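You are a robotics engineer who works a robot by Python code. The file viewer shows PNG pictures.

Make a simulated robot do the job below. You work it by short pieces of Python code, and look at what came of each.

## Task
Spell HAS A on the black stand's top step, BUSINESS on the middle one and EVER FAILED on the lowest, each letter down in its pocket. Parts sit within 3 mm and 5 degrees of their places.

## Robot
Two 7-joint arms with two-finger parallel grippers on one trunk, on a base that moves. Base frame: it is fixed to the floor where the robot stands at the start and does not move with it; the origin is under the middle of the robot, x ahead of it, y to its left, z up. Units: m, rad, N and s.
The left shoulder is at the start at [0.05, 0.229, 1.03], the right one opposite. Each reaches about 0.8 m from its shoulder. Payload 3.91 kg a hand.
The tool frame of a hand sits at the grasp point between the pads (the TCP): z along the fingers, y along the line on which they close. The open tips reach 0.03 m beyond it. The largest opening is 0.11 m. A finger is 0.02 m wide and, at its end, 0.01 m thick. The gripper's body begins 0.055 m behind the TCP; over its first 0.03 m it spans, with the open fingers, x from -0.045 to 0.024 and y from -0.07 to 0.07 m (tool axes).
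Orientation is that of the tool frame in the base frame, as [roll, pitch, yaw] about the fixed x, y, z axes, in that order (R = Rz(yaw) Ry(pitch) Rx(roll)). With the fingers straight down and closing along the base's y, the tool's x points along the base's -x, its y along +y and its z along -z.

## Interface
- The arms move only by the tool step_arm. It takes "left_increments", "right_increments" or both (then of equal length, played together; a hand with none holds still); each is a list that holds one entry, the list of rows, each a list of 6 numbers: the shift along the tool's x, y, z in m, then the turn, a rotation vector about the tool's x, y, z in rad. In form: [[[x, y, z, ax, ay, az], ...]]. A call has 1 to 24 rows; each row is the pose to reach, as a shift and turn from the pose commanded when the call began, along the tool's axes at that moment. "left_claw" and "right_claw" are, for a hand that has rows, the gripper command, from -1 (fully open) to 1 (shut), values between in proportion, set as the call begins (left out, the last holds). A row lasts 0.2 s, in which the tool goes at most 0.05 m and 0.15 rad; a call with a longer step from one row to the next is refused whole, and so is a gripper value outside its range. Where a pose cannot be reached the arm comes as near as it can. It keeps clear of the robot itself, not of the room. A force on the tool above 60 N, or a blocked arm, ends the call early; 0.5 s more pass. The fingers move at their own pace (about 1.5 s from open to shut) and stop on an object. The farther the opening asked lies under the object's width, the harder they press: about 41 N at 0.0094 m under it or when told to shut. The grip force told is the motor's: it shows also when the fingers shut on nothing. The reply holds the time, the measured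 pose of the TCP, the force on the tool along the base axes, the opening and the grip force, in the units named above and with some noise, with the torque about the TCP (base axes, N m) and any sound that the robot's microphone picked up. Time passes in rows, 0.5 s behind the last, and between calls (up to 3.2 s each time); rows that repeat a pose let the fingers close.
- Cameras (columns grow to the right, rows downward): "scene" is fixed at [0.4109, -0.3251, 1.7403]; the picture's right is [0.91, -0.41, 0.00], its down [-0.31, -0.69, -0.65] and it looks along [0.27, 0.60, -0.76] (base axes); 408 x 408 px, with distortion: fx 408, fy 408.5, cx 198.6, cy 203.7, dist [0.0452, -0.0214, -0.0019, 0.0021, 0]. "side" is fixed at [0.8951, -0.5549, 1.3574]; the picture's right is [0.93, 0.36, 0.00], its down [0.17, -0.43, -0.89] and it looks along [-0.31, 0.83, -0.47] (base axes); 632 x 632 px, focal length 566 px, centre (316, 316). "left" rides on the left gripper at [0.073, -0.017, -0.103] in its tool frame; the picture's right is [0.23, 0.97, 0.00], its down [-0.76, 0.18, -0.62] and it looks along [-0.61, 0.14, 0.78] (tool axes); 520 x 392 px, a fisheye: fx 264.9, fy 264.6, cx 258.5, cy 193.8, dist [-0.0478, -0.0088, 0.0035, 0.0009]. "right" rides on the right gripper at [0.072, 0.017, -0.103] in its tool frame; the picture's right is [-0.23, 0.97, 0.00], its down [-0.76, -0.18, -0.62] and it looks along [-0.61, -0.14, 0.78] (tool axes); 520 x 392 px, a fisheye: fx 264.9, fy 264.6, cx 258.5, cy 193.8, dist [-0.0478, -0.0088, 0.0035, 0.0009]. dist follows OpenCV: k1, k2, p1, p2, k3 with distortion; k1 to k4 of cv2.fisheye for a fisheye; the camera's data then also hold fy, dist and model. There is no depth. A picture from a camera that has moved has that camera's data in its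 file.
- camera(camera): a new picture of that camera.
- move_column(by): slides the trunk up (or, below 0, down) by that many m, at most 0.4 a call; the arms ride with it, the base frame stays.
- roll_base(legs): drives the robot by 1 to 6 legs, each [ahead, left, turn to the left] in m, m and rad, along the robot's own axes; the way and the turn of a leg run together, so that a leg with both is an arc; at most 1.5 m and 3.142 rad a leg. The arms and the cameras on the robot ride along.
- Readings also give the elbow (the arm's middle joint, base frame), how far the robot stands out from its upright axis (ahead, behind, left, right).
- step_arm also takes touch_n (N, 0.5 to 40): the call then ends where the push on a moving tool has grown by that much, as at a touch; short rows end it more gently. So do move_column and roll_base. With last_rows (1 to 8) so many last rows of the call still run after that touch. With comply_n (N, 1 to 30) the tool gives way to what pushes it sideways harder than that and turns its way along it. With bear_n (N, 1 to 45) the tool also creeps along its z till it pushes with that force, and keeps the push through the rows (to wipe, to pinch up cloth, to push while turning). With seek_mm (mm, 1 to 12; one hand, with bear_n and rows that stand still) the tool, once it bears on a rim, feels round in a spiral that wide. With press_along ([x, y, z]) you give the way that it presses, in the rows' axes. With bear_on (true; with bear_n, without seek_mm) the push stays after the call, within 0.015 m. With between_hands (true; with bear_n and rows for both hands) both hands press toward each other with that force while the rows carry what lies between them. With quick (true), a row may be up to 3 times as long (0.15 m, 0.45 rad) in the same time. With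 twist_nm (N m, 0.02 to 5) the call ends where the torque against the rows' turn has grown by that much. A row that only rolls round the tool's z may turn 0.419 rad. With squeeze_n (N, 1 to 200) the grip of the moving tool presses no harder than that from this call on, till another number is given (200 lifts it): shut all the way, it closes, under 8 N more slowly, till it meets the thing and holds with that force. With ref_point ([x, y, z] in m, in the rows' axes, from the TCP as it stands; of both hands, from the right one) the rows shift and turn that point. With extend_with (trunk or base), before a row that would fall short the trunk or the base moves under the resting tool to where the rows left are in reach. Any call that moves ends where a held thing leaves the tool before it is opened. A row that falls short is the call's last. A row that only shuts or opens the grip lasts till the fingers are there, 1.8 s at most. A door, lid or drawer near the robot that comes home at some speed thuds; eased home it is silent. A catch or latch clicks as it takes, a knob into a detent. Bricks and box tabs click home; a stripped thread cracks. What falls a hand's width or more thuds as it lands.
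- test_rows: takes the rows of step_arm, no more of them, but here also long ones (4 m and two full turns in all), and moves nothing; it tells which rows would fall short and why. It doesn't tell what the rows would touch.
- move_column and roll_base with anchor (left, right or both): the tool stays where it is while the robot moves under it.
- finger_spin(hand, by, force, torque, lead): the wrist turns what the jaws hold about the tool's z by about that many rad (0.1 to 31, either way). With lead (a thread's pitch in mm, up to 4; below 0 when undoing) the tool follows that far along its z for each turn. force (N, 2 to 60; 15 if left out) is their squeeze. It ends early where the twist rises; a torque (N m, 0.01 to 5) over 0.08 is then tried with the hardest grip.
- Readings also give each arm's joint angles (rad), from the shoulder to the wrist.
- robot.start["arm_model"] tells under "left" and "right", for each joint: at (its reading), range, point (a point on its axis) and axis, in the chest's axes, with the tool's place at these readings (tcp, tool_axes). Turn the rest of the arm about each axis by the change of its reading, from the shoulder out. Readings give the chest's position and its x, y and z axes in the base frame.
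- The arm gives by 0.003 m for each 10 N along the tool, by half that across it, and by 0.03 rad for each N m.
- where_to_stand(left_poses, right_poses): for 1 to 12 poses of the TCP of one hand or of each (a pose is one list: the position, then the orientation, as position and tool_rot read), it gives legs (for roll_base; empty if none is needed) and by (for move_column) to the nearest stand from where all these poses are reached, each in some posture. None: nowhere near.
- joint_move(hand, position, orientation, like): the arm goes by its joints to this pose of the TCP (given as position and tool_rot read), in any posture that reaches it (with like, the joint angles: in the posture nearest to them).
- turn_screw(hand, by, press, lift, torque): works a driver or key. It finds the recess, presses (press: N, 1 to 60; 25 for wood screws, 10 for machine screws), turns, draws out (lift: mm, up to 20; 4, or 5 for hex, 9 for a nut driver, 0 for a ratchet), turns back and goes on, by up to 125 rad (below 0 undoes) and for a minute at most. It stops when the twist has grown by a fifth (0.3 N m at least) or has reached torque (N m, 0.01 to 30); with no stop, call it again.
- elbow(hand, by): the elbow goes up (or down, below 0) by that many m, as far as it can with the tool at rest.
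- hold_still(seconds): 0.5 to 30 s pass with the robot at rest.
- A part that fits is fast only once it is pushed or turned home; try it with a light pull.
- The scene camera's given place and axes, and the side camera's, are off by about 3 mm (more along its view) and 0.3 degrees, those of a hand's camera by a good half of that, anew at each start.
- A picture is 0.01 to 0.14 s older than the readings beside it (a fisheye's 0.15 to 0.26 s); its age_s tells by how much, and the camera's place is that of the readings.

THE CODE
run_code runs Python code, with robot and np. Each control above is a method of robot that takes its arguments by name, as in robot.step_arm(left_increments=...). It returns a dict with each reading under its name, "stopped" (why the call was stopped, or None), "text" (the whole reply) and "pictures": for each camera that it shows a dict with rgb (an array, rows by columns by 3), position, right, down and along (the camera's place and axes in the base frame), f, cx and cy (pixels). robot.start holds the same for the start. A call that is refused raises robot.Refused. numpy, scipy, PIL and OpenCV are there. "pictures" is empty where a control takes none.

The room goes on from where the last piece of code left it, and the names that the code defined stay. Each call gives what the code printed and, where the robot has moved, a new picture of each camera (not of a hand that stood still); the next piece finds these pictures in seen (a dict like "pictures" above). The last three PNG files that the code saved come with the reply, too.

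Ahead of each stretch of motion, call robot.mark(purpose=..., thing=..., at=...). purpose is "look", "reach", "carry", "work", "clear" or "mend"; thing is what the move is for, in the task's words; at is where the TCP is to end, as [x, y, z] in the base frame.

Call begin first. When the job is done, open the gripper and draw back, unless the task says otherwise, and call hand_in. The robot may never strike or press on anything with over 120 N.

Request:
begin()

```text
The code runs in /workdir/runs/start0.
clock: 0.0
left_position: [0.3324, 0.336, 1.1346]
left_tool_rot: [-3.141, 0.001, -3.139]
left_wrist_force: [-0.3, -0.4, -0.3]
left_moment: [-0.02, -0.02, 0.01]
left_width: 0.1099
left_grasp_force: 0.1
left_joint angles: [-0.026, 2.267, 0.536, 1.752, 2.375, -1.82, 0.497]
left_elbow: [0.0742, 0.4593, 1.2358]
right_position: [0.3514, -0.018, 1.1515]
right_tool_rot: [-3.14, 0.0, 3.141]
right_wrist_force: [1.3, -0.9, 0.1]
right_moment: [0.02, 0.01, -0.01]
right_width: 0.1097
right_grasp_force: 0.0
right_joint angles: [2.157, 0.229, -1.274, 1.454, -0.995, 2.011, -1.695]
right_elbow: [0.3035, -0.2805, 1.203]
trunk travel left (down, up): [-0.25, 0.253]
robot x, y, heading: [-0.0016, 0.0014, -0.0]
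stands out: [0.397, 0.295, 0.534, 0.347]
chest position: [0.0008, -0.0009, 1.0301]
chest axes: [[1.0, 0.0, 0.0], [0.0, 1.0, 0.0], [0.0, 0.0, 1.0]]
at 0 s; pictures: scene, right, left, side
```

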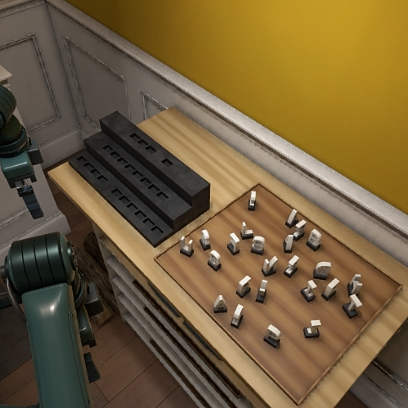

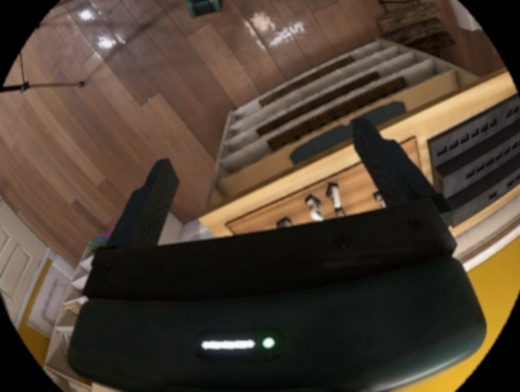

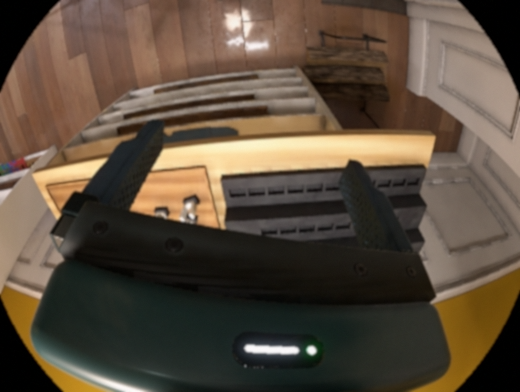

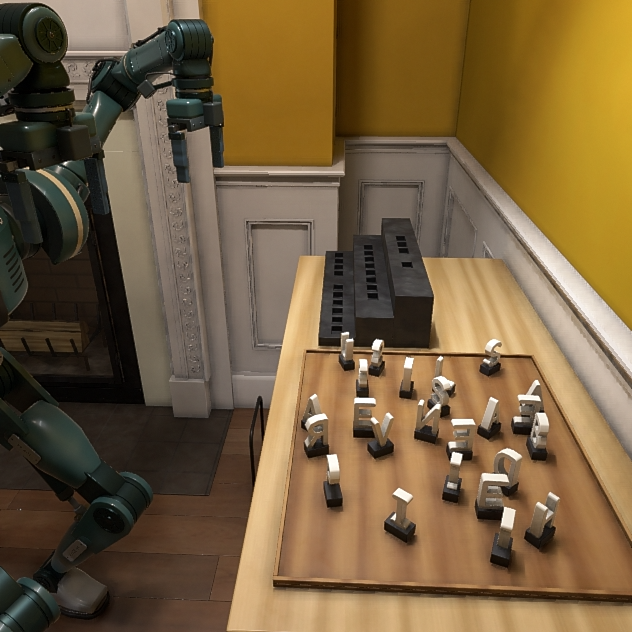

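```python
import cv2, json
from PIL import Image
S=robot.start
print(S.keys())
for k,v in S['pictures'].items():
    print(k,{a:(b if a!='rgb' else b.shape) for a,b in v.items()})
print(S['arm_model'])
def up(img,box,s,name):
    x0,y0,x1,y1=box
    im=cv2.resize(img[y0:y1,x0:x1],None,fx=s,fy=s,interpolation=cv2.INTER_CUBIC)
    Image.fromarray(im).save(name)
up(S['pictures']['side']['rgb'],(270,320,600,600),4,'side_a.png')
up(S['pictures']['scene']['rgb'],(140,170,408,408),5,'scene_a.png')
up(S['pictures']['scene']['rgb'],(50,100,230,260),6,'scene_b.png')
```

```text
dict_keys(['stopped', 'text', 'clock', 'left_position', 'left_tool_rot', 'left_wrist_force', 'left_moment', 'left_width', 'left_grasp_force', 'left_joint angles', 'left_elbow', 'right_position', 'right_tool_rot', 'right_wrist_force', 'right_moment', 'right_width', 'right_grasp_force', 'right_joint angles', 'right_elbow', 'trunk travel left (down, up)', 'robot x, y, heading', 'stands out', 'chest position', 'chest axes', 'pictures', 'arm_model'])
scene {'position': array([ 0.4109, -0.3251,  1.7403]), 'right': array([ 0.9114, -0.4115,  0.    ]), 'down': array([-0.3113, -0.6896, -0.6538]), 'along': array([ 0.269 ,  0.5959, -0.7566]), 'f': 408.0, 'cx': 198.6, 'cy': 203.7, 'fy': 408.5, 'dist': array([ 0.0452, -0.0214, -0.0019,  0.0021,  0.    ]), 'model': 'radial', 'age_s': 0.036, 'rgb': (408, 408, 3)}
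right {'position': array([ 2.7970e-01, -8.0000e-04,  1.2535e+00]), 'right': array([ 0.2273,  0.9738, -0.0015]), 'down': array([ 0.7617, -0.1768,  0.6233]), 'along': array([ 0.6068, -0.1428, -0.782 ]), 'f': 264.9, 'cx': 258.5, 'cy': 193.8, 'fy': 264.6, 'dist': array([-0.0478, -0.0088,  0.0035,  0.0009]), 'model': 'fisheye', 'age_s': 0.207, 'rgb': (392, 520, 3)}
left {'position': array([0.2598, 0.32  , 1.2371]), 'right': array([-0.2289,  0.9734, -0.001 ]), 'down': array([0.7611, 0.1796, 0.6232]), 'along': array([ 0.6069,  0.1419, -0.7821]), 'f': 264.9, 'cx': 258.5, 'cy': 193.8, 'fy': 264.6, 'dist': array([-0.0478, -0.0088,  0.0035,  0.0009]), 'model': 'fisheye', 'age_s': 0.19, 'rgb': (392, 520, 3)}
side {'position': array([ 0.8951, -0.5549,  1.3574]), 'right': array([0.9347, 0.3553, 0.    ]), 'down': array([ 0.1653, -0.4348, -0.8852]), 'along': array([-0.3145,  0.8275, -0.4651]), 'f': 566.3, 'cx': 316.0, 'cy': 316.0, 'age_s': 0.024, 'rgb': (632, 632, 3)}
{'left': {'at': [-0.02566, 2.26771, 0.53669, 1.75179, 2.37487, -1.82125, 0.49724], 'range': [[-1.15192, 2.96706], [-0.40143, 2.56563], [-2.56563, 2.56563], [0.03491, 2.51327], [-2.86234, 2.86234], [-2.00713, 2.00713], [-3.00197, 3.00197]], 'point': [[0.05, 0.1646, 0.0], [0.05, 0.229, 0.0], [0.0515, 0.3003, 0.0597], [0.0725, 0.4602, 0.2063], [0.1578, 0.4298, 0.2441], [0.3316, 0.3358, 0.2947], [0.3316, 0.3358, 0.2397]], 'axis': [[0.0, -1.0, 0.0], [0.9997, 0.0, -0.0257], [-0.0165, -0.7669, -0.6416], [0.4942, 0.5516, -0.672], [-0.852, 0.4609, -0.2483], [-0.4757, -0.8796, -0.0002], [-0.0005, 0.0001, 1.0]], 'slides': [False, False, False, False, False, False, False], 'tcp': [0.3317, 0.3358, 0.1047], 'tool_axes': [[-1.0, -0.0014, -0.0005], [-0.0014, 1.0, -0.0001], [0.0005, -0.0001, -1.0]]}, 'right': {'at': [2.15758, 0.22951, -1.27409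, 1.45386, -0.99431, 2.00992, -1.69559], 'range': [[-1.15192, 2.96706], [-0.40143, 2.56563], [-2.56563, 2.56563], [0.03491, 2.51327], [-2.86234, 2.86234], [-2.00713, 2.00713], [-3.00197, 3.00197]], 'point': [[0.05, -0.1646, 0.0], [0.05, -0.229, 0.0], [0.1254, -0.2502, 0.0501], [0.3018, -0.2809, 0.1744], [0.3287, -0.2013, 0.225], [0.3519, -0.0181, 0.3116], [0.3519, -0.0181, 0.2566]], 'axis': [[0.0, -1.0, 0.0], [0.5537, 0.0, -0.8327], [0.8109, -0.2274, 0.5392], [-0.5849, -0.2847, 0.7595], [0.1137, 0.8984, 0.4243], [-0.9921, 0.1253, 0.0006], [-0.0008, -0.0009, -1.0]], 'slides': [False, False, False, False, False, False, False], 'tcp': [0.3518, -0.0182, 0.1216], 'tool_axes': [[-1.0, 0.0009, 0.0008], [0.0009, 1.0, -0.0009], [-0.0008, -0.0009, -1.0]]}}
at 0 s; pictures: side_a.png, scene_a.png, scene_b.png
```

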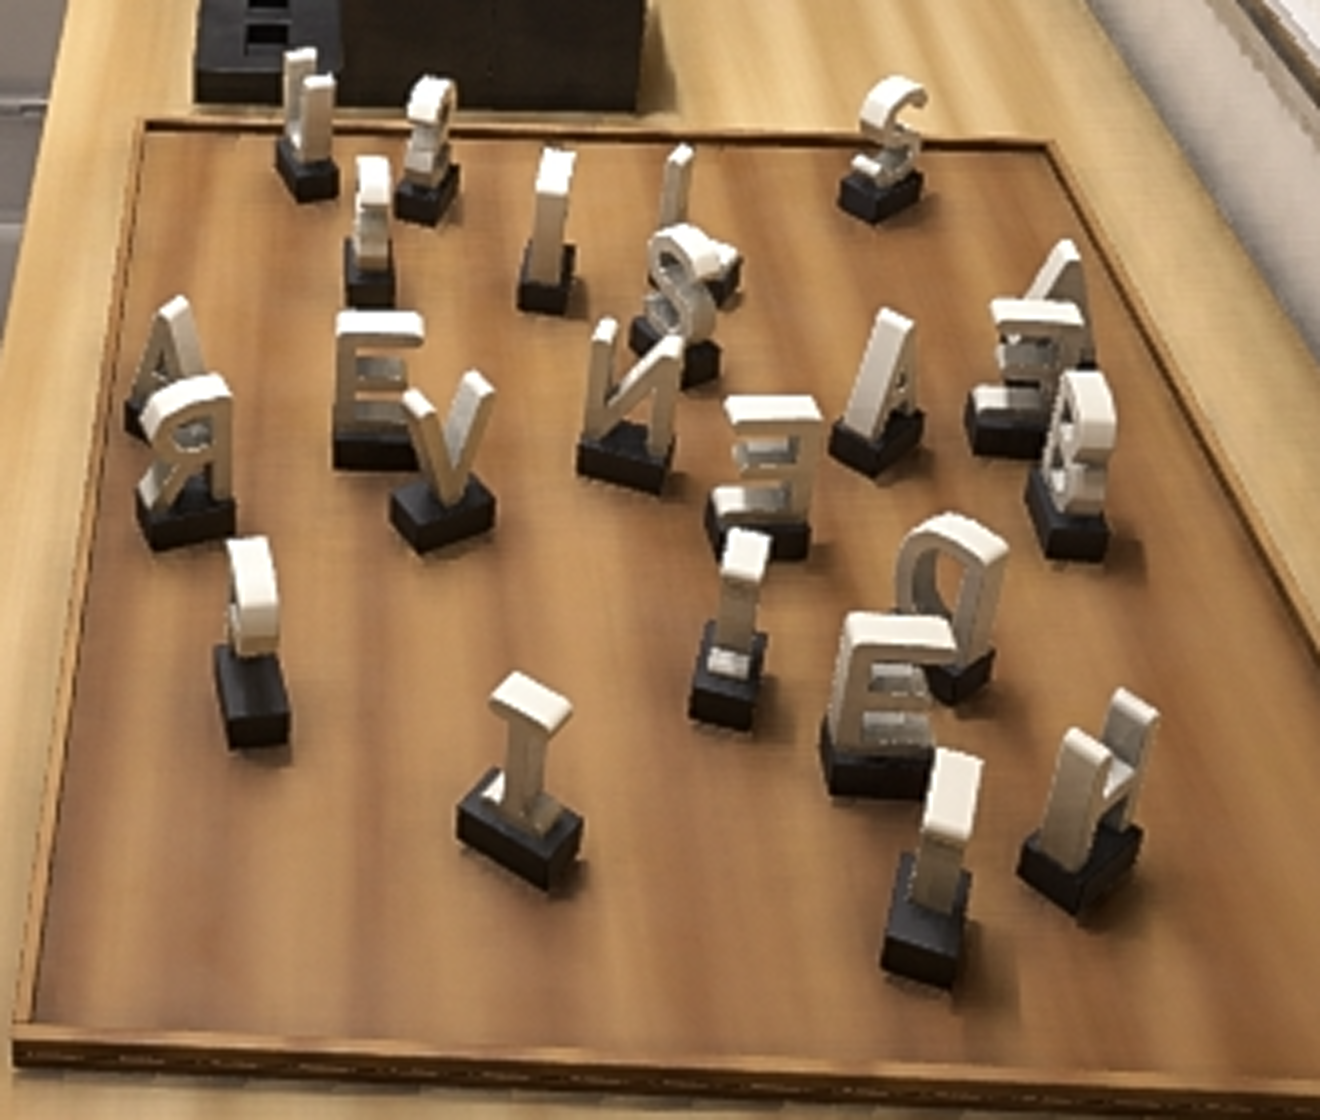

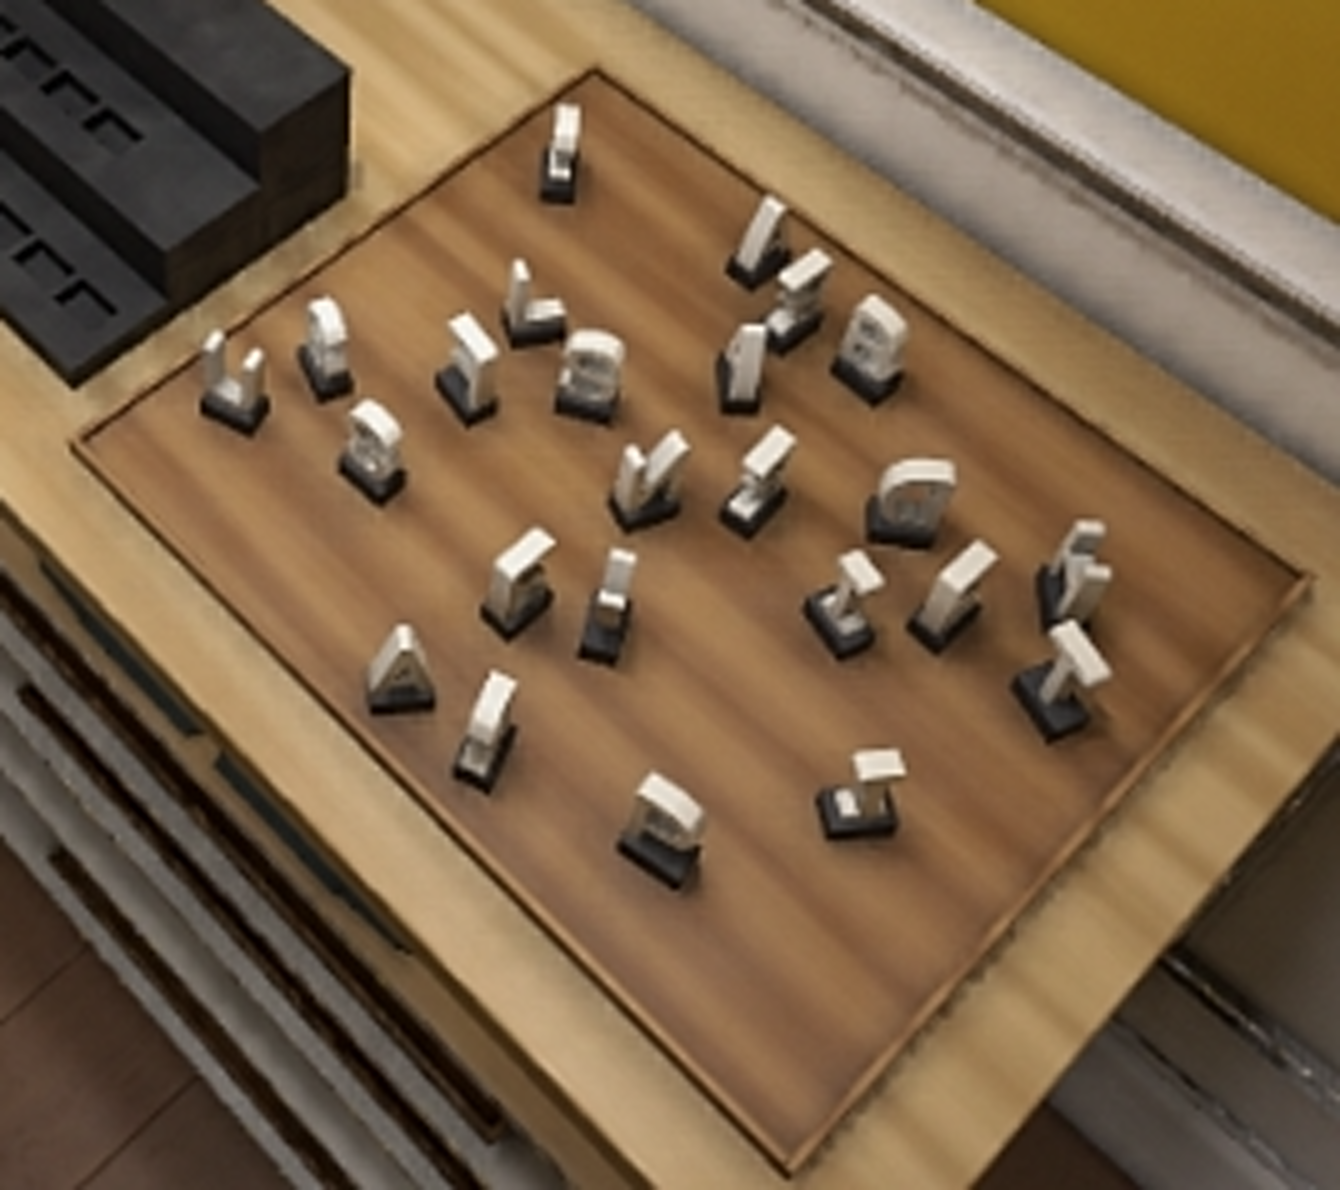

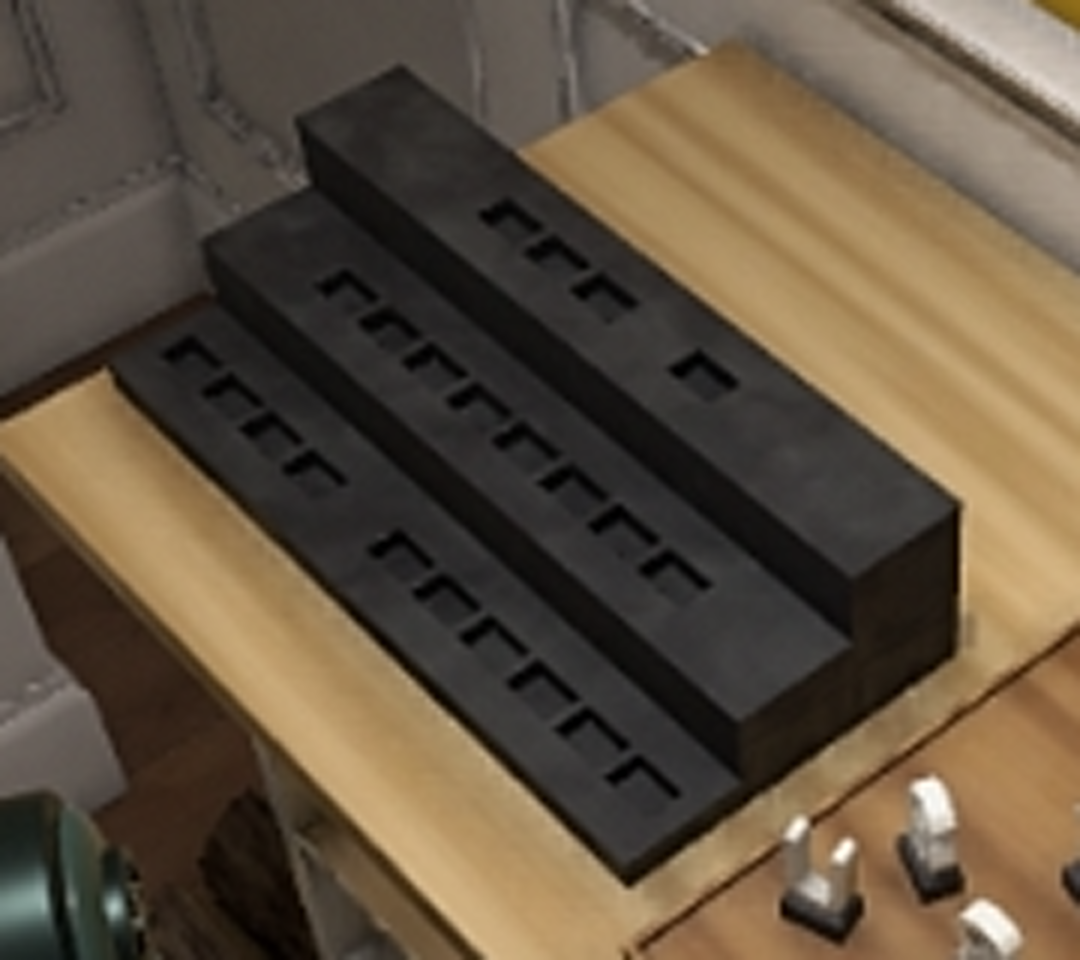

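```python
from scipy.spatial.transform import Rotation as Rot
from scipy.optimize import least_squares
def proj(c,P):
    P=np.atleast_2d(np.array(P,float))-c['position']
    x=P@c['right'];y=P@c['down'];z=P@c['along']
    m=c.get('model');fy=c.get('fy',c['f'])
    if m=='fisheye':
        r=np.hypot(x,y);th=np.arctan2(r,z);k=c['dist']
        td=th*(1+k[0]*th**2+k[1]*th**4+k[2]*th**6+k[3]*th**8)
        s=td/np.maximum(r,1e-12);a=x*s;b=y*s
    else:
        a=x/z;b=y/z
        if m=='radial':
            k1,k2,p1,p2,k3=c['dist'];r2=a*a+b*b;g=1+k1*r2+k2*r2**2+k3*r2**3
            a,b=a*g+2*p1*a*b+p2*(r2+2*a*a),b*g+p1*(r2+2*b*b)+2*p2*a*b
    return np.stack([c['f']*a+c['cx'],fy*b+c['cy']],-1)
def ray(c,uv):
    uv=np.atleast_2d(np.array(uv,float));m=c.get('model');fy=c.get('fy',c['f'])
    a=(uv[:,0]-c['cx'])/c['f'];b=(uv[:,1]-c['cy'])/fy
    if m=='fisheye':
        td=np.hypot(a,b);th=td.copy();k=c['dist']
        for i in range(12): th=td/(1+k[0]*th**2+k[1]*th**4+k[2]*th**6+k[3]*th**8)
        s=np.sin(th)/np.maximum(td,1e-12);d=np.stack([a*s,b*s,np.cos(th)],-1)
    else:
        if m=='radial':
            K=np.array([[c['f'],0,c['cx']],[0,fy,c['cy']],[0,0,1]])
            ab=cv2.undistortPoints(uv[:,None],K,np.array(c['dist']))[:,0];a,b=ab.T
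        d=np.stack([a,b,np.ones_like(a)],-1);d/=np.linalg.norm(d,axis=1)[:,None]
    return d@np.array([c['right'],c['down'],c['along']])
def tri(obs):
    A=np.zeros((3,3));b=np.zeros(3)
    for c,uv in obs:
        d=ray(c,uv)[0];M=np.eye(3)-np.outer(d,d);A+=M;b+=M@c['position']
    p=np.linalg.solve(A,b)
    return p,[np.round(proj(c,p)[0]-uv,1) for c,uv in obs]
def onz(c,uv,z):
    d=ray(c,uv);return c['position']+d*((z-c['position'][2])/d[:,2])[:,None]
def avgpic(name,n=6):
    L=[robot.camera(camera=name)['pictures'][name] for i in range(n)]
    c=dict(L[-1]);c['rgb']=np.mean([l['rgb'].astype(np.float32) for l in L],0)
    return c
import time
t=time.time()
side0=avgpic('side');scene0=avgpic('scene');print(time.time()-t)
r=robot.camera(camera='side');print(r['text'])
def show(img,box,s,name,gamma=1.0,gain=1.0):
    x0,y0,x1,y1=box
    im=np.clip(img[y0:y1,x0:x1].astype(np.float32)*gain/255,0,1)**gamma*255
    im=cv2.resize(im,None,fx=s,fy=s,interpolation=cv2.INTER_CUBIC)
    im=np.clip(im,0,255).astype(np.uint8)
    if name: Image.fromarray(im).save(name)
    return im
show(side0['rgb'],(290,205,450,365),8,'a.png',0.6)
def px(box,s,u,v): return np.array([box[0]+(u+0.5)/s-0.5,box[1]+(v+0.5)/s-0.5])
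sa=lambda u,v:px((270,320),4,u,v); ca=lambda u,v:px((140,170),5,u,v); cb=lambda u,v:px((50,100),6,u,v)
for n,a,b in [('tray far-left',sa(138,119),ca(72,443)),('tray far right',sa(1050,141),ca(595,66)),('tray near left',sa(12,1036),ca(790,1173))]:
    print(n,tri([(side0,a),(scene0,b)]))
```

```text
8.557804584503174
taken
tray far-left (array([0.55275713, 0.27955046, 0.81280685]), [array([-0.8,  0.4]), array([ 0.3, -0.6])])
tray far right (array([0.94893142, 0.40696154, 0.8141578 ]), [array([-0.9,  0.4]), array([ 0.3, -0.5])])
tray near left (array([ 0.70189035, -0.18423667,  0.81337425]), [array([-1.2,  0.6]), array([ 0.2, -0.8])])
at 0 s; pictures: a.png
```

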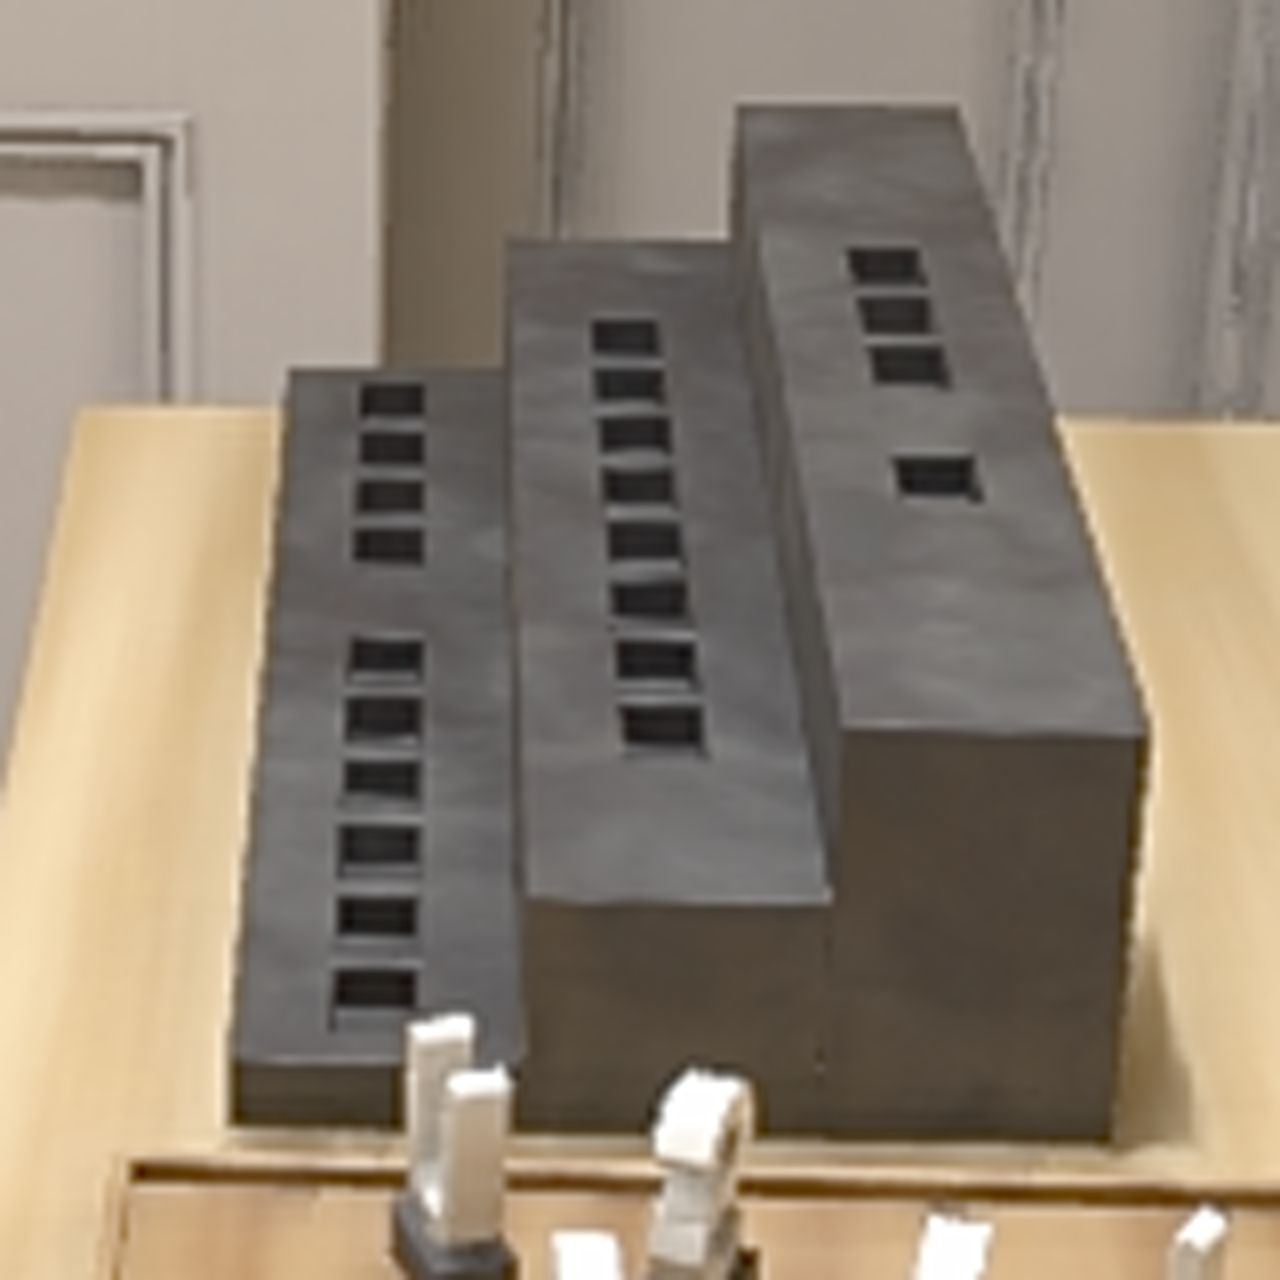

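```python
s8=lambda u,v:px((290,205),8,u,v)
pts={}
for n,a,b in [('low near front',s8(234,1061),cb(628,866)),('low far front',s8(288,369),cb(108,352)),('mid near front',s8(527,900),cb(740,722)),('mid far front',s8(507,240),cb(201,243)),
 ('top near front',s8(839,729),cb(853,579)),('top near back',s8(1149,735),cb(962,503)),('top far front',s8(737,104),cb(296,120)),('top far back',s8(959,106),cb(400,63)),('bot near back',s8(1114,1143),cb(957,657)),('bot near front',s8(231,1126),cb(629,886)),
 ('table far front',s8(78,407),cb(-3,430))]:
    p,e=tri([(side0,a),(scene0,b)]);pts[n]=p
    print(n,np.round(p,4),e)
for a,b in [('low near front','low far front'),('mid near front','mid far front'),('top near front','top far front'),('top near back','top far back'),('top near back','top near front')]:
    d=pts[b]-pts[a];print(a,b,np.linalg.norm(d),np.degrees(np.arctan2(d[1],d[0])))
show(side0['rgb'],(290,320,460,470),8,'a.png',0.8)
show(side0['rgb'],(420,320,570,490),8,'b.png',0.8)
show(side0['rgb'],(370,430,580,580),7,'c.png',0.8)
```

```text
low near front [0.568  0.3168 0.822 ] [array([-0.7,  0.3]), array([ 0.3, -0.5])]
low far front [0.4258 0.7528 0.8214] [array([ 0.4, -0.4]), array([-0.2,  0.4])]
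mid near front [0.6335 0.3378 0.8678] [array([-0.2, -0. ]), array([ 0.1, -0.1])]
mid far front [0.4921 0.7678 0.8671] [array([-0.5,  0.3]), array([ 0.2, -0.4])]
top near front [0.6993 0.3586 0.9137] [array([-0.1, -0. ]), array([ 0.1, -0.1])]
top near back [0.7651 0.3819 0.913 ] [array([-0.2, -0. ]), array([ 0.1, -0.1])]
top far front [0.5595 0.789  0.9133] [array([-0.5,  0.3]), array([ 0.2, -0.5])]
top far back [0.6251 0.8146 0.9129] [array([-0.3,  0.2]), array([ 0.1, -0.3])]
bot near back [0.7656 0.3812 0.8049] [array([-1.1,  0.6]), array([ 0.4, -0.7])]
bot near front [0.5672 0.3184 0.8035] [array([-0.5,  0.2]), array([ 0.2, -0.3])]
table far front [0.3584 0.7356 0.8048] [array([ 0.3, -0.3]), array([-0.1,  0.3])]
low near front low far front 0.4585608872502586 108.05781086004264
mid near front mid far front 0.4526096749818244 108.2034635901075
top near front top far front 0.4525886496207918 107.99373444943464
top near back top far back 0.45477101281814075 107.92548991829695
top near back top near front 0.06979695653860875 -160.47812300723496
at 0 s; pictures: a.png, b.png, c.png
```

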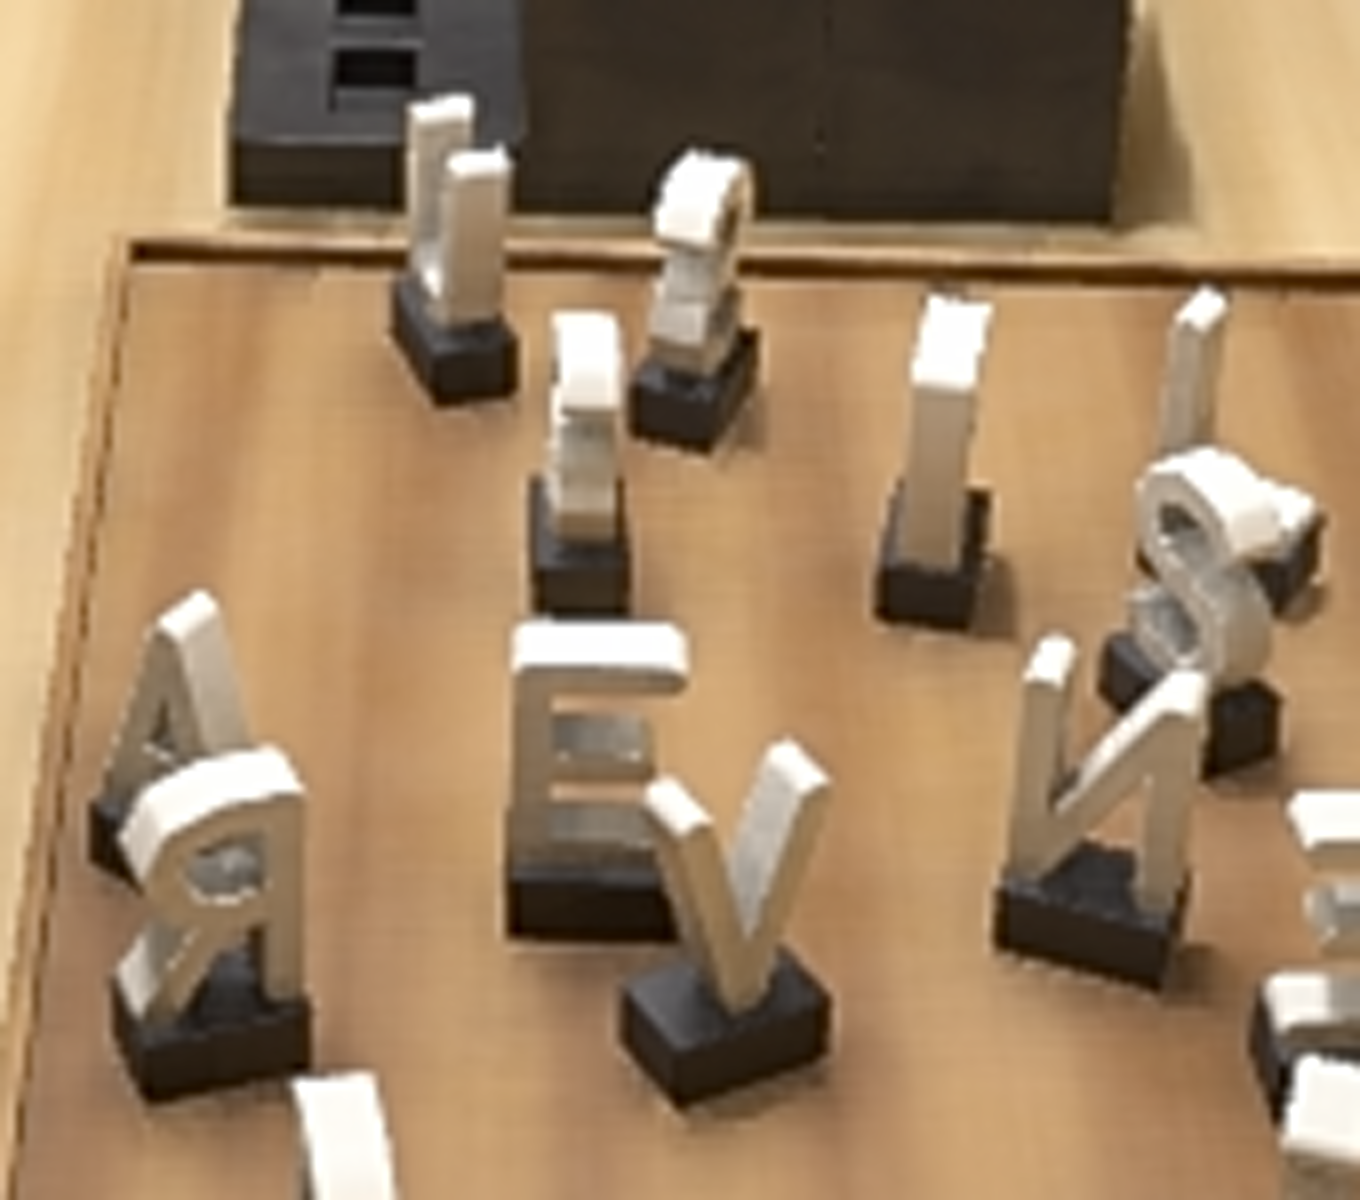

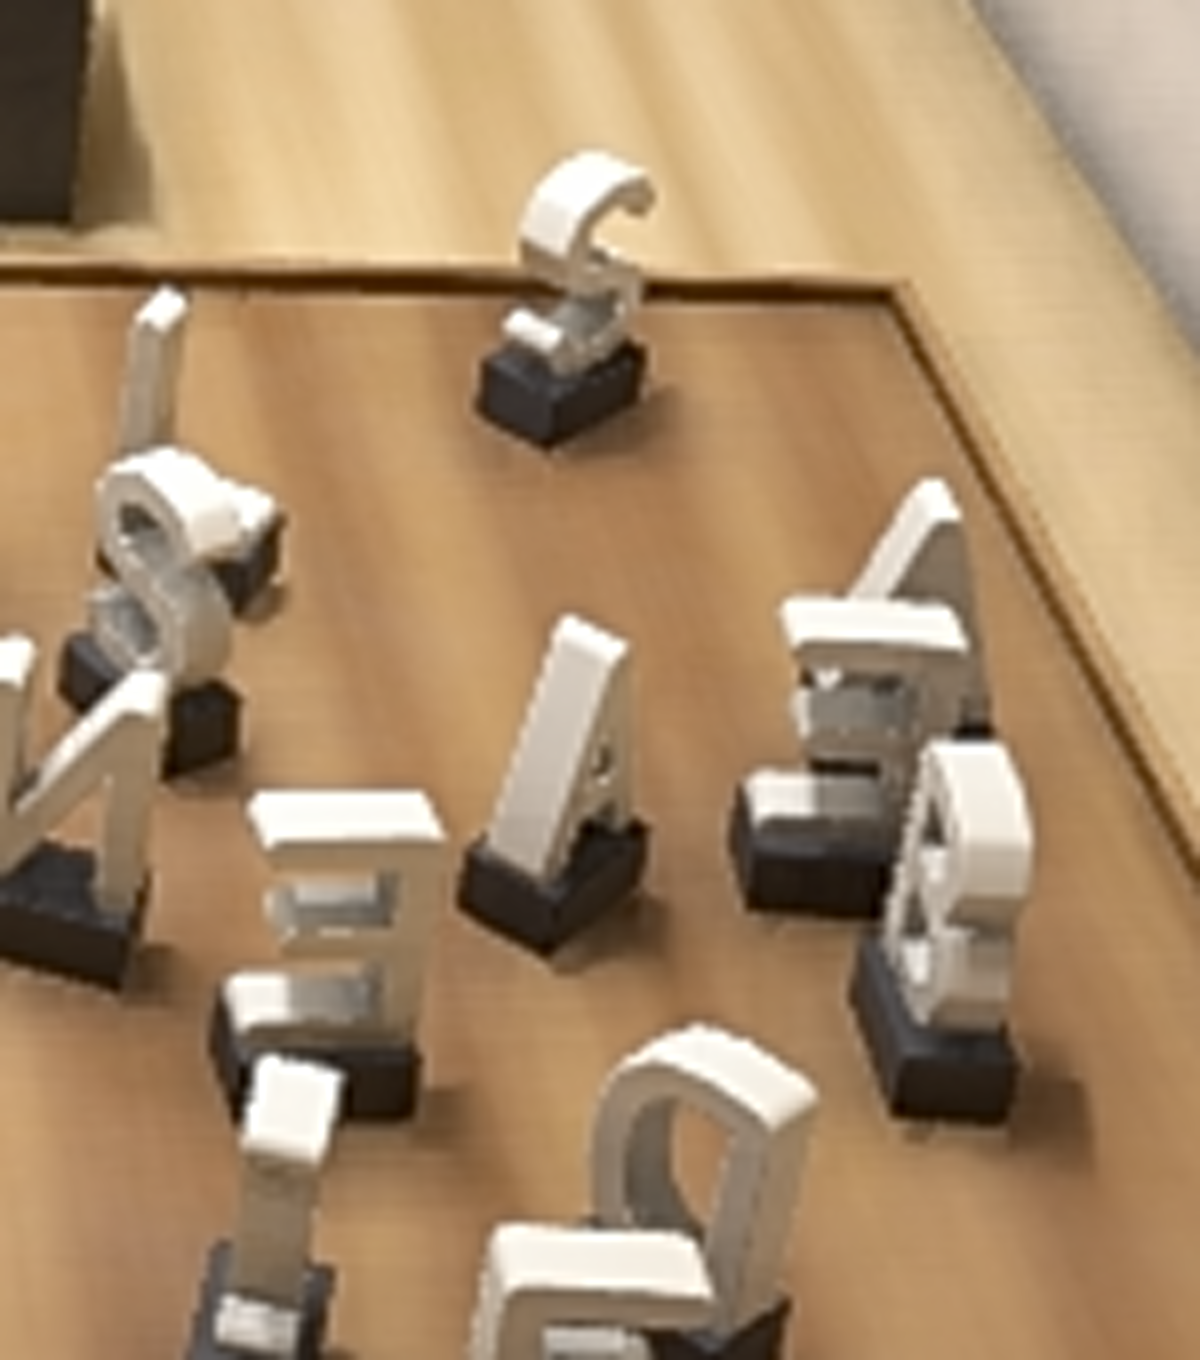

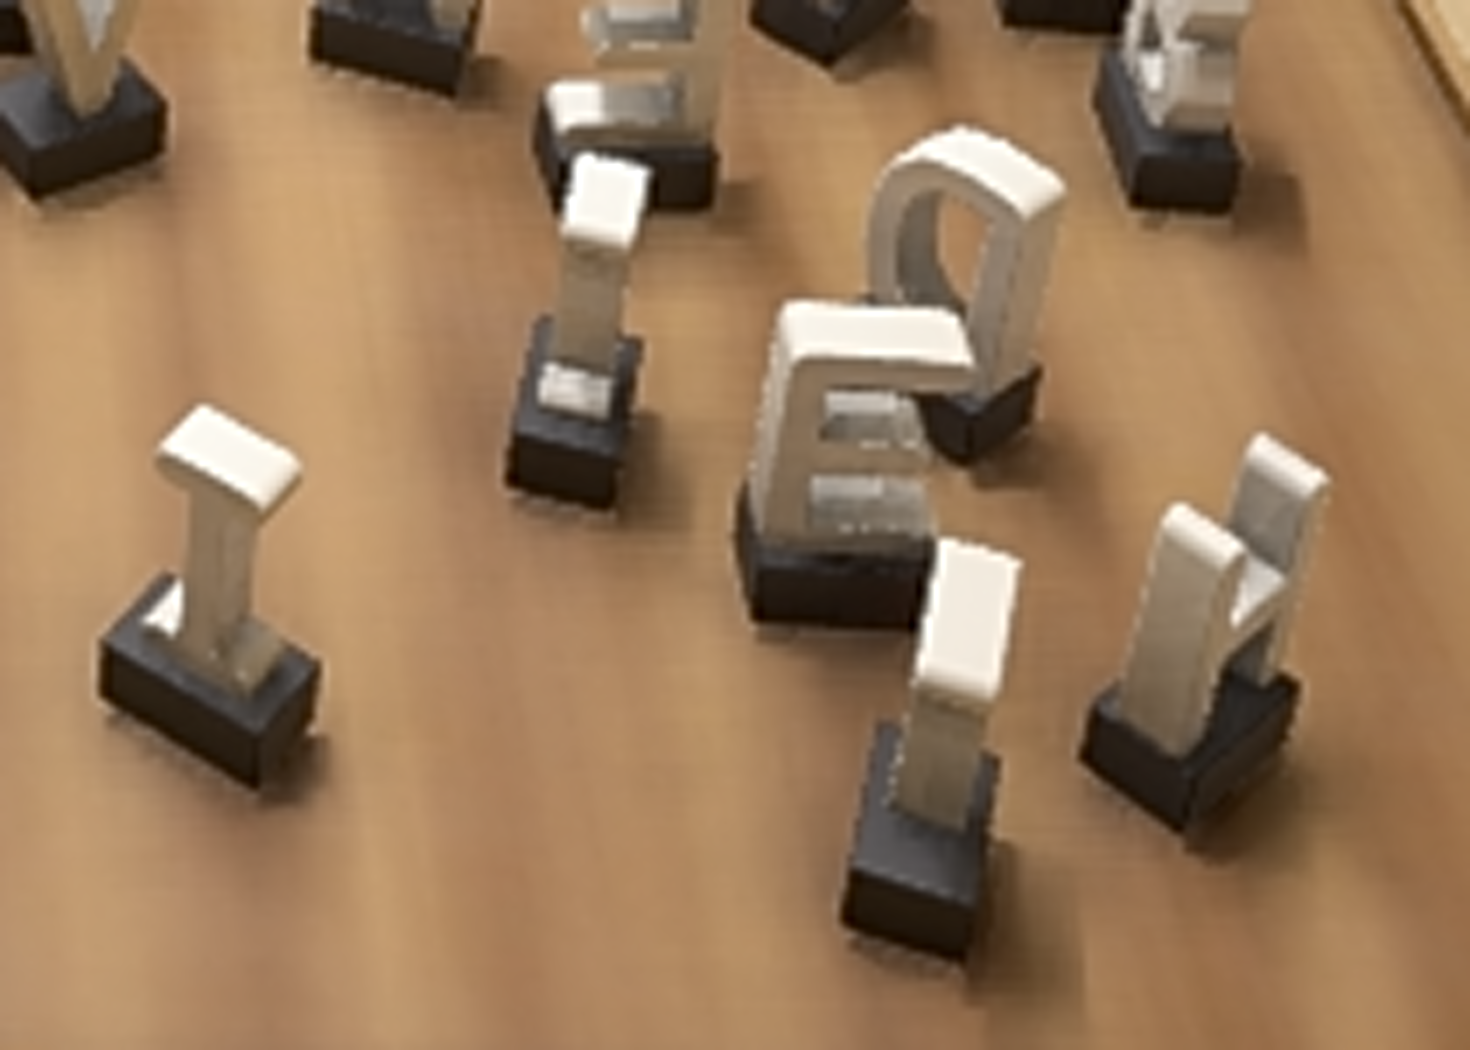

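```python
np.set_printoptions(precision=4,suppress=True,linewidth=150)
TH=np.radians(18.0)
def Rz(a): return np.array([[np.cos(a),-np.sin(a),0],[np.sin(a),np.cos(a),0],[0,0,1]])
RT=Rz(TH)
toT=lambda p:np.array(p)@RT
toW=lambda p:np.array(p)@RT.T
tops={'U':([(300,55),(318,80)],[(213,338),(253,355)]),'S1':([(432,88)],[(323,308)]),'S2':([(372,170)],[(373,412)]),'F':([(556,168)],[(472,336)]),
'L':([(681,153)],[(519,266)]),'S3':([(680,238)],[(594,340)]),'S4':([(893,88)],[(566,114)]),'A1':([(176,303)],[(403,631)]),'R':([(190,390)],[(497,690)]),
'E1':([(380,320)],[(525,553)]),'V':([(420,400),(478,382)],[(612,600),(621,557)]),'N':([(606,325),(673,342)],[(633,453),(676,438)]),'E2':([(772,407)],[(772,447)]),
'A2':([(895,317)],[(752,330)]),'A3':([(1068,247)],[(772,204)]),'E3':([(1037,308)],[(805,270)]),'B':([(1088,390)],[(882,310)]),'D':([(965,530)],[(925,468)]),
'I1':([(746,548)],[(860,570)]),'E4':([(900,628)],[(970,563)]),'H':([(1087,742),(1135,702)],[(1093,570),(1087,527)]),'T':([(953,785)],[(1080,652)]),'I2':([(531,698)],[(878,763)]),'P':([(252,565)],[(668,795)])}
top3={}
for k,(a,b) in tops.items():
    ps=[tri([(side0,sa(*i)),(scene0,ca(*j))]) for i,j in zip(a,b)]
    top3[k]=np.mean([p[0] for p in ps],0)
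    print(k,top3[k],'T',toT(top3[k])[:2],ps[0][1], np.linalg.norm(ps[0][0]-ps[-1][0]))
c7=lambda u,v:px((370,430),7,u,v)
B=onz(side0,[c7(100,697),c7(256,786),c7(318,708)],0.806);print(B,np.linalg.norm(np.diff(B,axis=0),axis=1))
for z in (0.818,0.82):
    B=onz(side0,[c7(100,647),c7(262,733),c7(322,660),c7(165,574)],z);print(B,np.linalg.norm(np.diff(B,axis=0),axis=1))
B=onz(side0,[c7(917,678),c7(993,688),c7(1021,555),c7(940,538)],0.867);print(B,np.linalg.norm(np.diff(B,axis=0),axis=1))
show(side0['rgb'],(0,380,300,632),4,'a.png',0.6)
```

```text
U [0.6412 0.264  0.8678] T [0.6914 0.053 ] [array([-0.1, -0.1]), array([0., 0.])] 0.024290234762755308
S1 [0.6954 0.2683 0.8663] T [0.7442 0.0403] [array([-0. , -0.2]), array([0., 0.])] 0.0
S2 [0.6903 0.1969 0.8664] T [ 0.7174 -0.0261] [array([ 0.2, -0.4]), array([-0. ,  0.2])] 0.0
F [0.7593 0.2185 0.869 ] T [ 0.7897 -0.0269] [array([-0.6,  0.2]), array([ 0.2, -0.3])] 0.0
L [0.8043 0.2499 0.868 ] T [ 0.8422 -0.0109] [array([-0.4,  0.1]), array([ 0.1, -0.2])] 0.0
S3 [0.8154 0.1889 0.8685] T [ 0.8339 -0.0723] [array([ 0.2, -0.3]), array([-0. ,  0.2])] 0.0
S4 [0.8807 0.3357 0.8685] T [0.9413 0.0471] [array([ 0.2, -0.4]), array([-0.1,  0.2])] 0.0
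A1 [0.6497 0.0793 0.8686] T [ 0.6424 -0.1253] [array([-0.4,  0.1]), array([ 0.1, -0.2])] 0.0
R [0.6741 0.0326 0.8706] T [ 0.6512 -0.1773] [array([ 0.5, -0.5]), array([-0.1,  0.4])] 0.0
E1 [0.7225 0.0925 0.8701] T [ 0.7158 -0.1353] [array([-1. ,  0.5]), array([ 0.3, -0.6])] 0.0
V [0.7562 0.0628 0.8692] T [ 0.7386 -0.1739] [array([-1.1,  0.5]), array([ 0.3, -0.6])] 0.02459493462825758
N [0.8116 0.1201 0.8689] T [ 0.809  -0.1365] [array([-0.7,  0.3]), array([ 0.2, -0.4])] 0.024411623964111735
E2 [0.8628 0.0935 0.8708] T [ 0.8495 -0.1777] [array([ 0. , -0.3]), array([0. , 0.1])] 0.0
A2 [0.8959 0.1615 0.8694] T [ 0.9019 -0.1233] [array([-1. ,  0.5]), array([ 0.3, -0.5])] 0.0
A3 [0.9528 0.2302 0.8699] T [ 0.9773 -0.0755] [array([-1. ,  0.4]), array([ 0.3, -0.5])] 0.0
E3 [0.9433 0.1834 0.8706] T [ 0.9538 -0.1171] [array([-1.2,  0.6]), array([ 0.4, -0.6])] 0.0
B [0.9635 0.143  0.8699] T [ 0.9605 -0.1617] [array([-0. , -0.3]), array([0. , 0.1])] 0.0
D [0.928  0.0541 0.8681] T [ 0.8993 -0.2353] [array([-0.8,  0.3]), array([ 0.3, -0.4])] 0.0
I1 [0.8642 0.0184 0.8701] T [ 0.8276 -0.2495] [array([-0.8,  0.3]), array([ 0.3, -0.4])] 0.0
E4 [ 0.9132 -0.0006  0.8709] T [ 0.8683 -0.2827] [array([-0.4, -0. ]), array([ 0.1, -0.1])] 0.0
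H [ 0.9728 -0.0159  0.8684] T [ 0.9202 -0.3157] [array([-0.9,  0.3]), array([ 0.3, -0.4])] 0.023549764497781494
T [ 0.9319 -0.0589  0.8707] T [ 0.8681 -0.3439] [array([-1.1,  0.5]), array([ 0.3, -0.5])] 0.0
I2 [ 0.8155 -0.0659  0.8685] T [ 0.7552 -0.3147] [array([-0.8,  0.3]), array([ 0.2, -0.4])] 0.0
P [ 0.7215 -0.0409  0.868 ] T [ 0.6735 -0.2618] [array([-0.3,  0. ]), array([ 0.1, -0.2])] 0.0
[[ 0.7982 -0.0669  0.806 ]
 [ 0.8278 -0.076   0.806 ]
 [ 0.8342 -0.0558  0.806 ]] [0.031  0.0211]
[[ 0.7975 -0.067   0.818 ]
 [ 0.8278 -0.0752  0.818 ]
 [ 0.834  -0.0562  0.818 ]
 [ 0.8041 -0.047   0.818 ]] [0.0314 0.02   0.0313]
[[ 0.7979 -0.0688  0.82  ]
 [ 0.8281 -0.077   0.82  ]
 [ 0.8342 -0.0581  0.82  ]
 [ 0.8044 -0.0489  0.82  ]] [0.0313 0.0199 0.0312]
[[ 0.9269 -0.0721  0.867 ]
 [ 0.9382 -0.0699  0.867 ]
 [ 0.9405 -0.0402  0.867 ]
 [ 0.928  -0.0411  0.867 ]] [0.0114 0.0298 0.0125]
at 0 s; pictures: a.png
```

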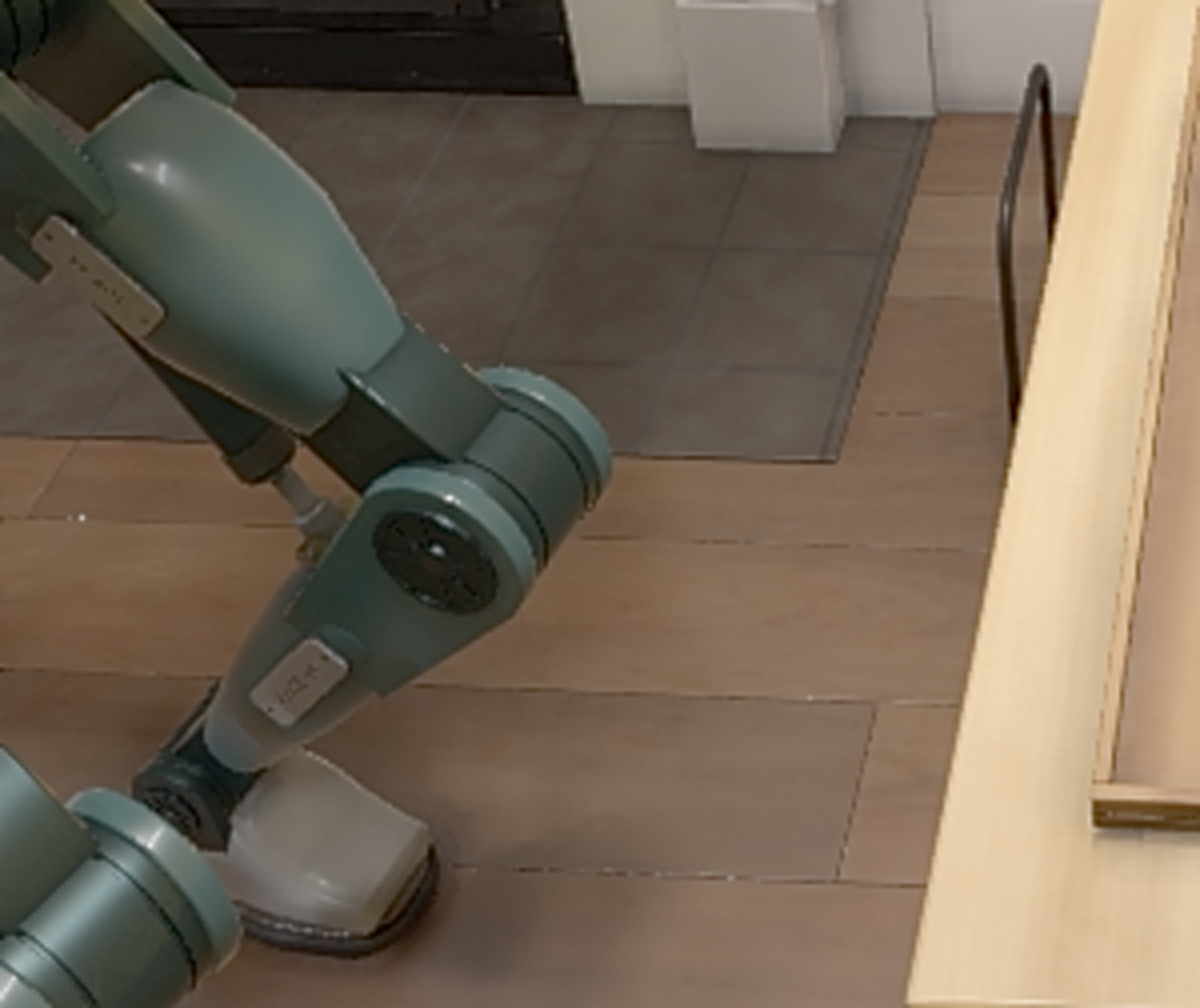

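```python
l0=avgpic('left',3);r0=avgpic('right',3)
a4=lambda u,v:px((0,380),4,u,v)
print('toe',onz(side0,[a4(438,885),a4(360,955)],0.0))
d=ray(side0,a4(435,547))[0]
for y in (0.1,0.15,0.2,0.25):
    print(y,side0['position']+d*(y-side0['position'][1])/d[1])
d=ray(side0,a4(612,455))[0]
for y in (0.15,0.2,0.25,0.3):
    print('front',y,side0['position']+d*(y-side0['position'][1])/d[1])
show(l0['rgb'],(0,0,520,260),3,'a.png',0.7)
show(r0['rgb'],(0,0,520,260),3,'b.png',0.7)
show(scene0['rgb'],(0,150,260,408),5,'c.png',0.6)
```

```text
toe [[0.0411 0.1593 0.    ]
 [0.0268 0.1013 0.    ]]
0.1 [0.1735 0.1    0.4194]
0.15 [0.1184 0.15   0.3478]
0.2 [0.0634 0.2    0.2761]
0.25 [0.0083 0.25   0.2045]
front 0.15 [0.2578 0.15   0.4687]
front 0.2 [0.2125 0.2    0.4056]
front 0.25 [0.1673 0.25   0.3426]
front 0.3 [0.1221 0.3    0.2796]
at 0 s; pictures: a.png, b.png, c.png
```

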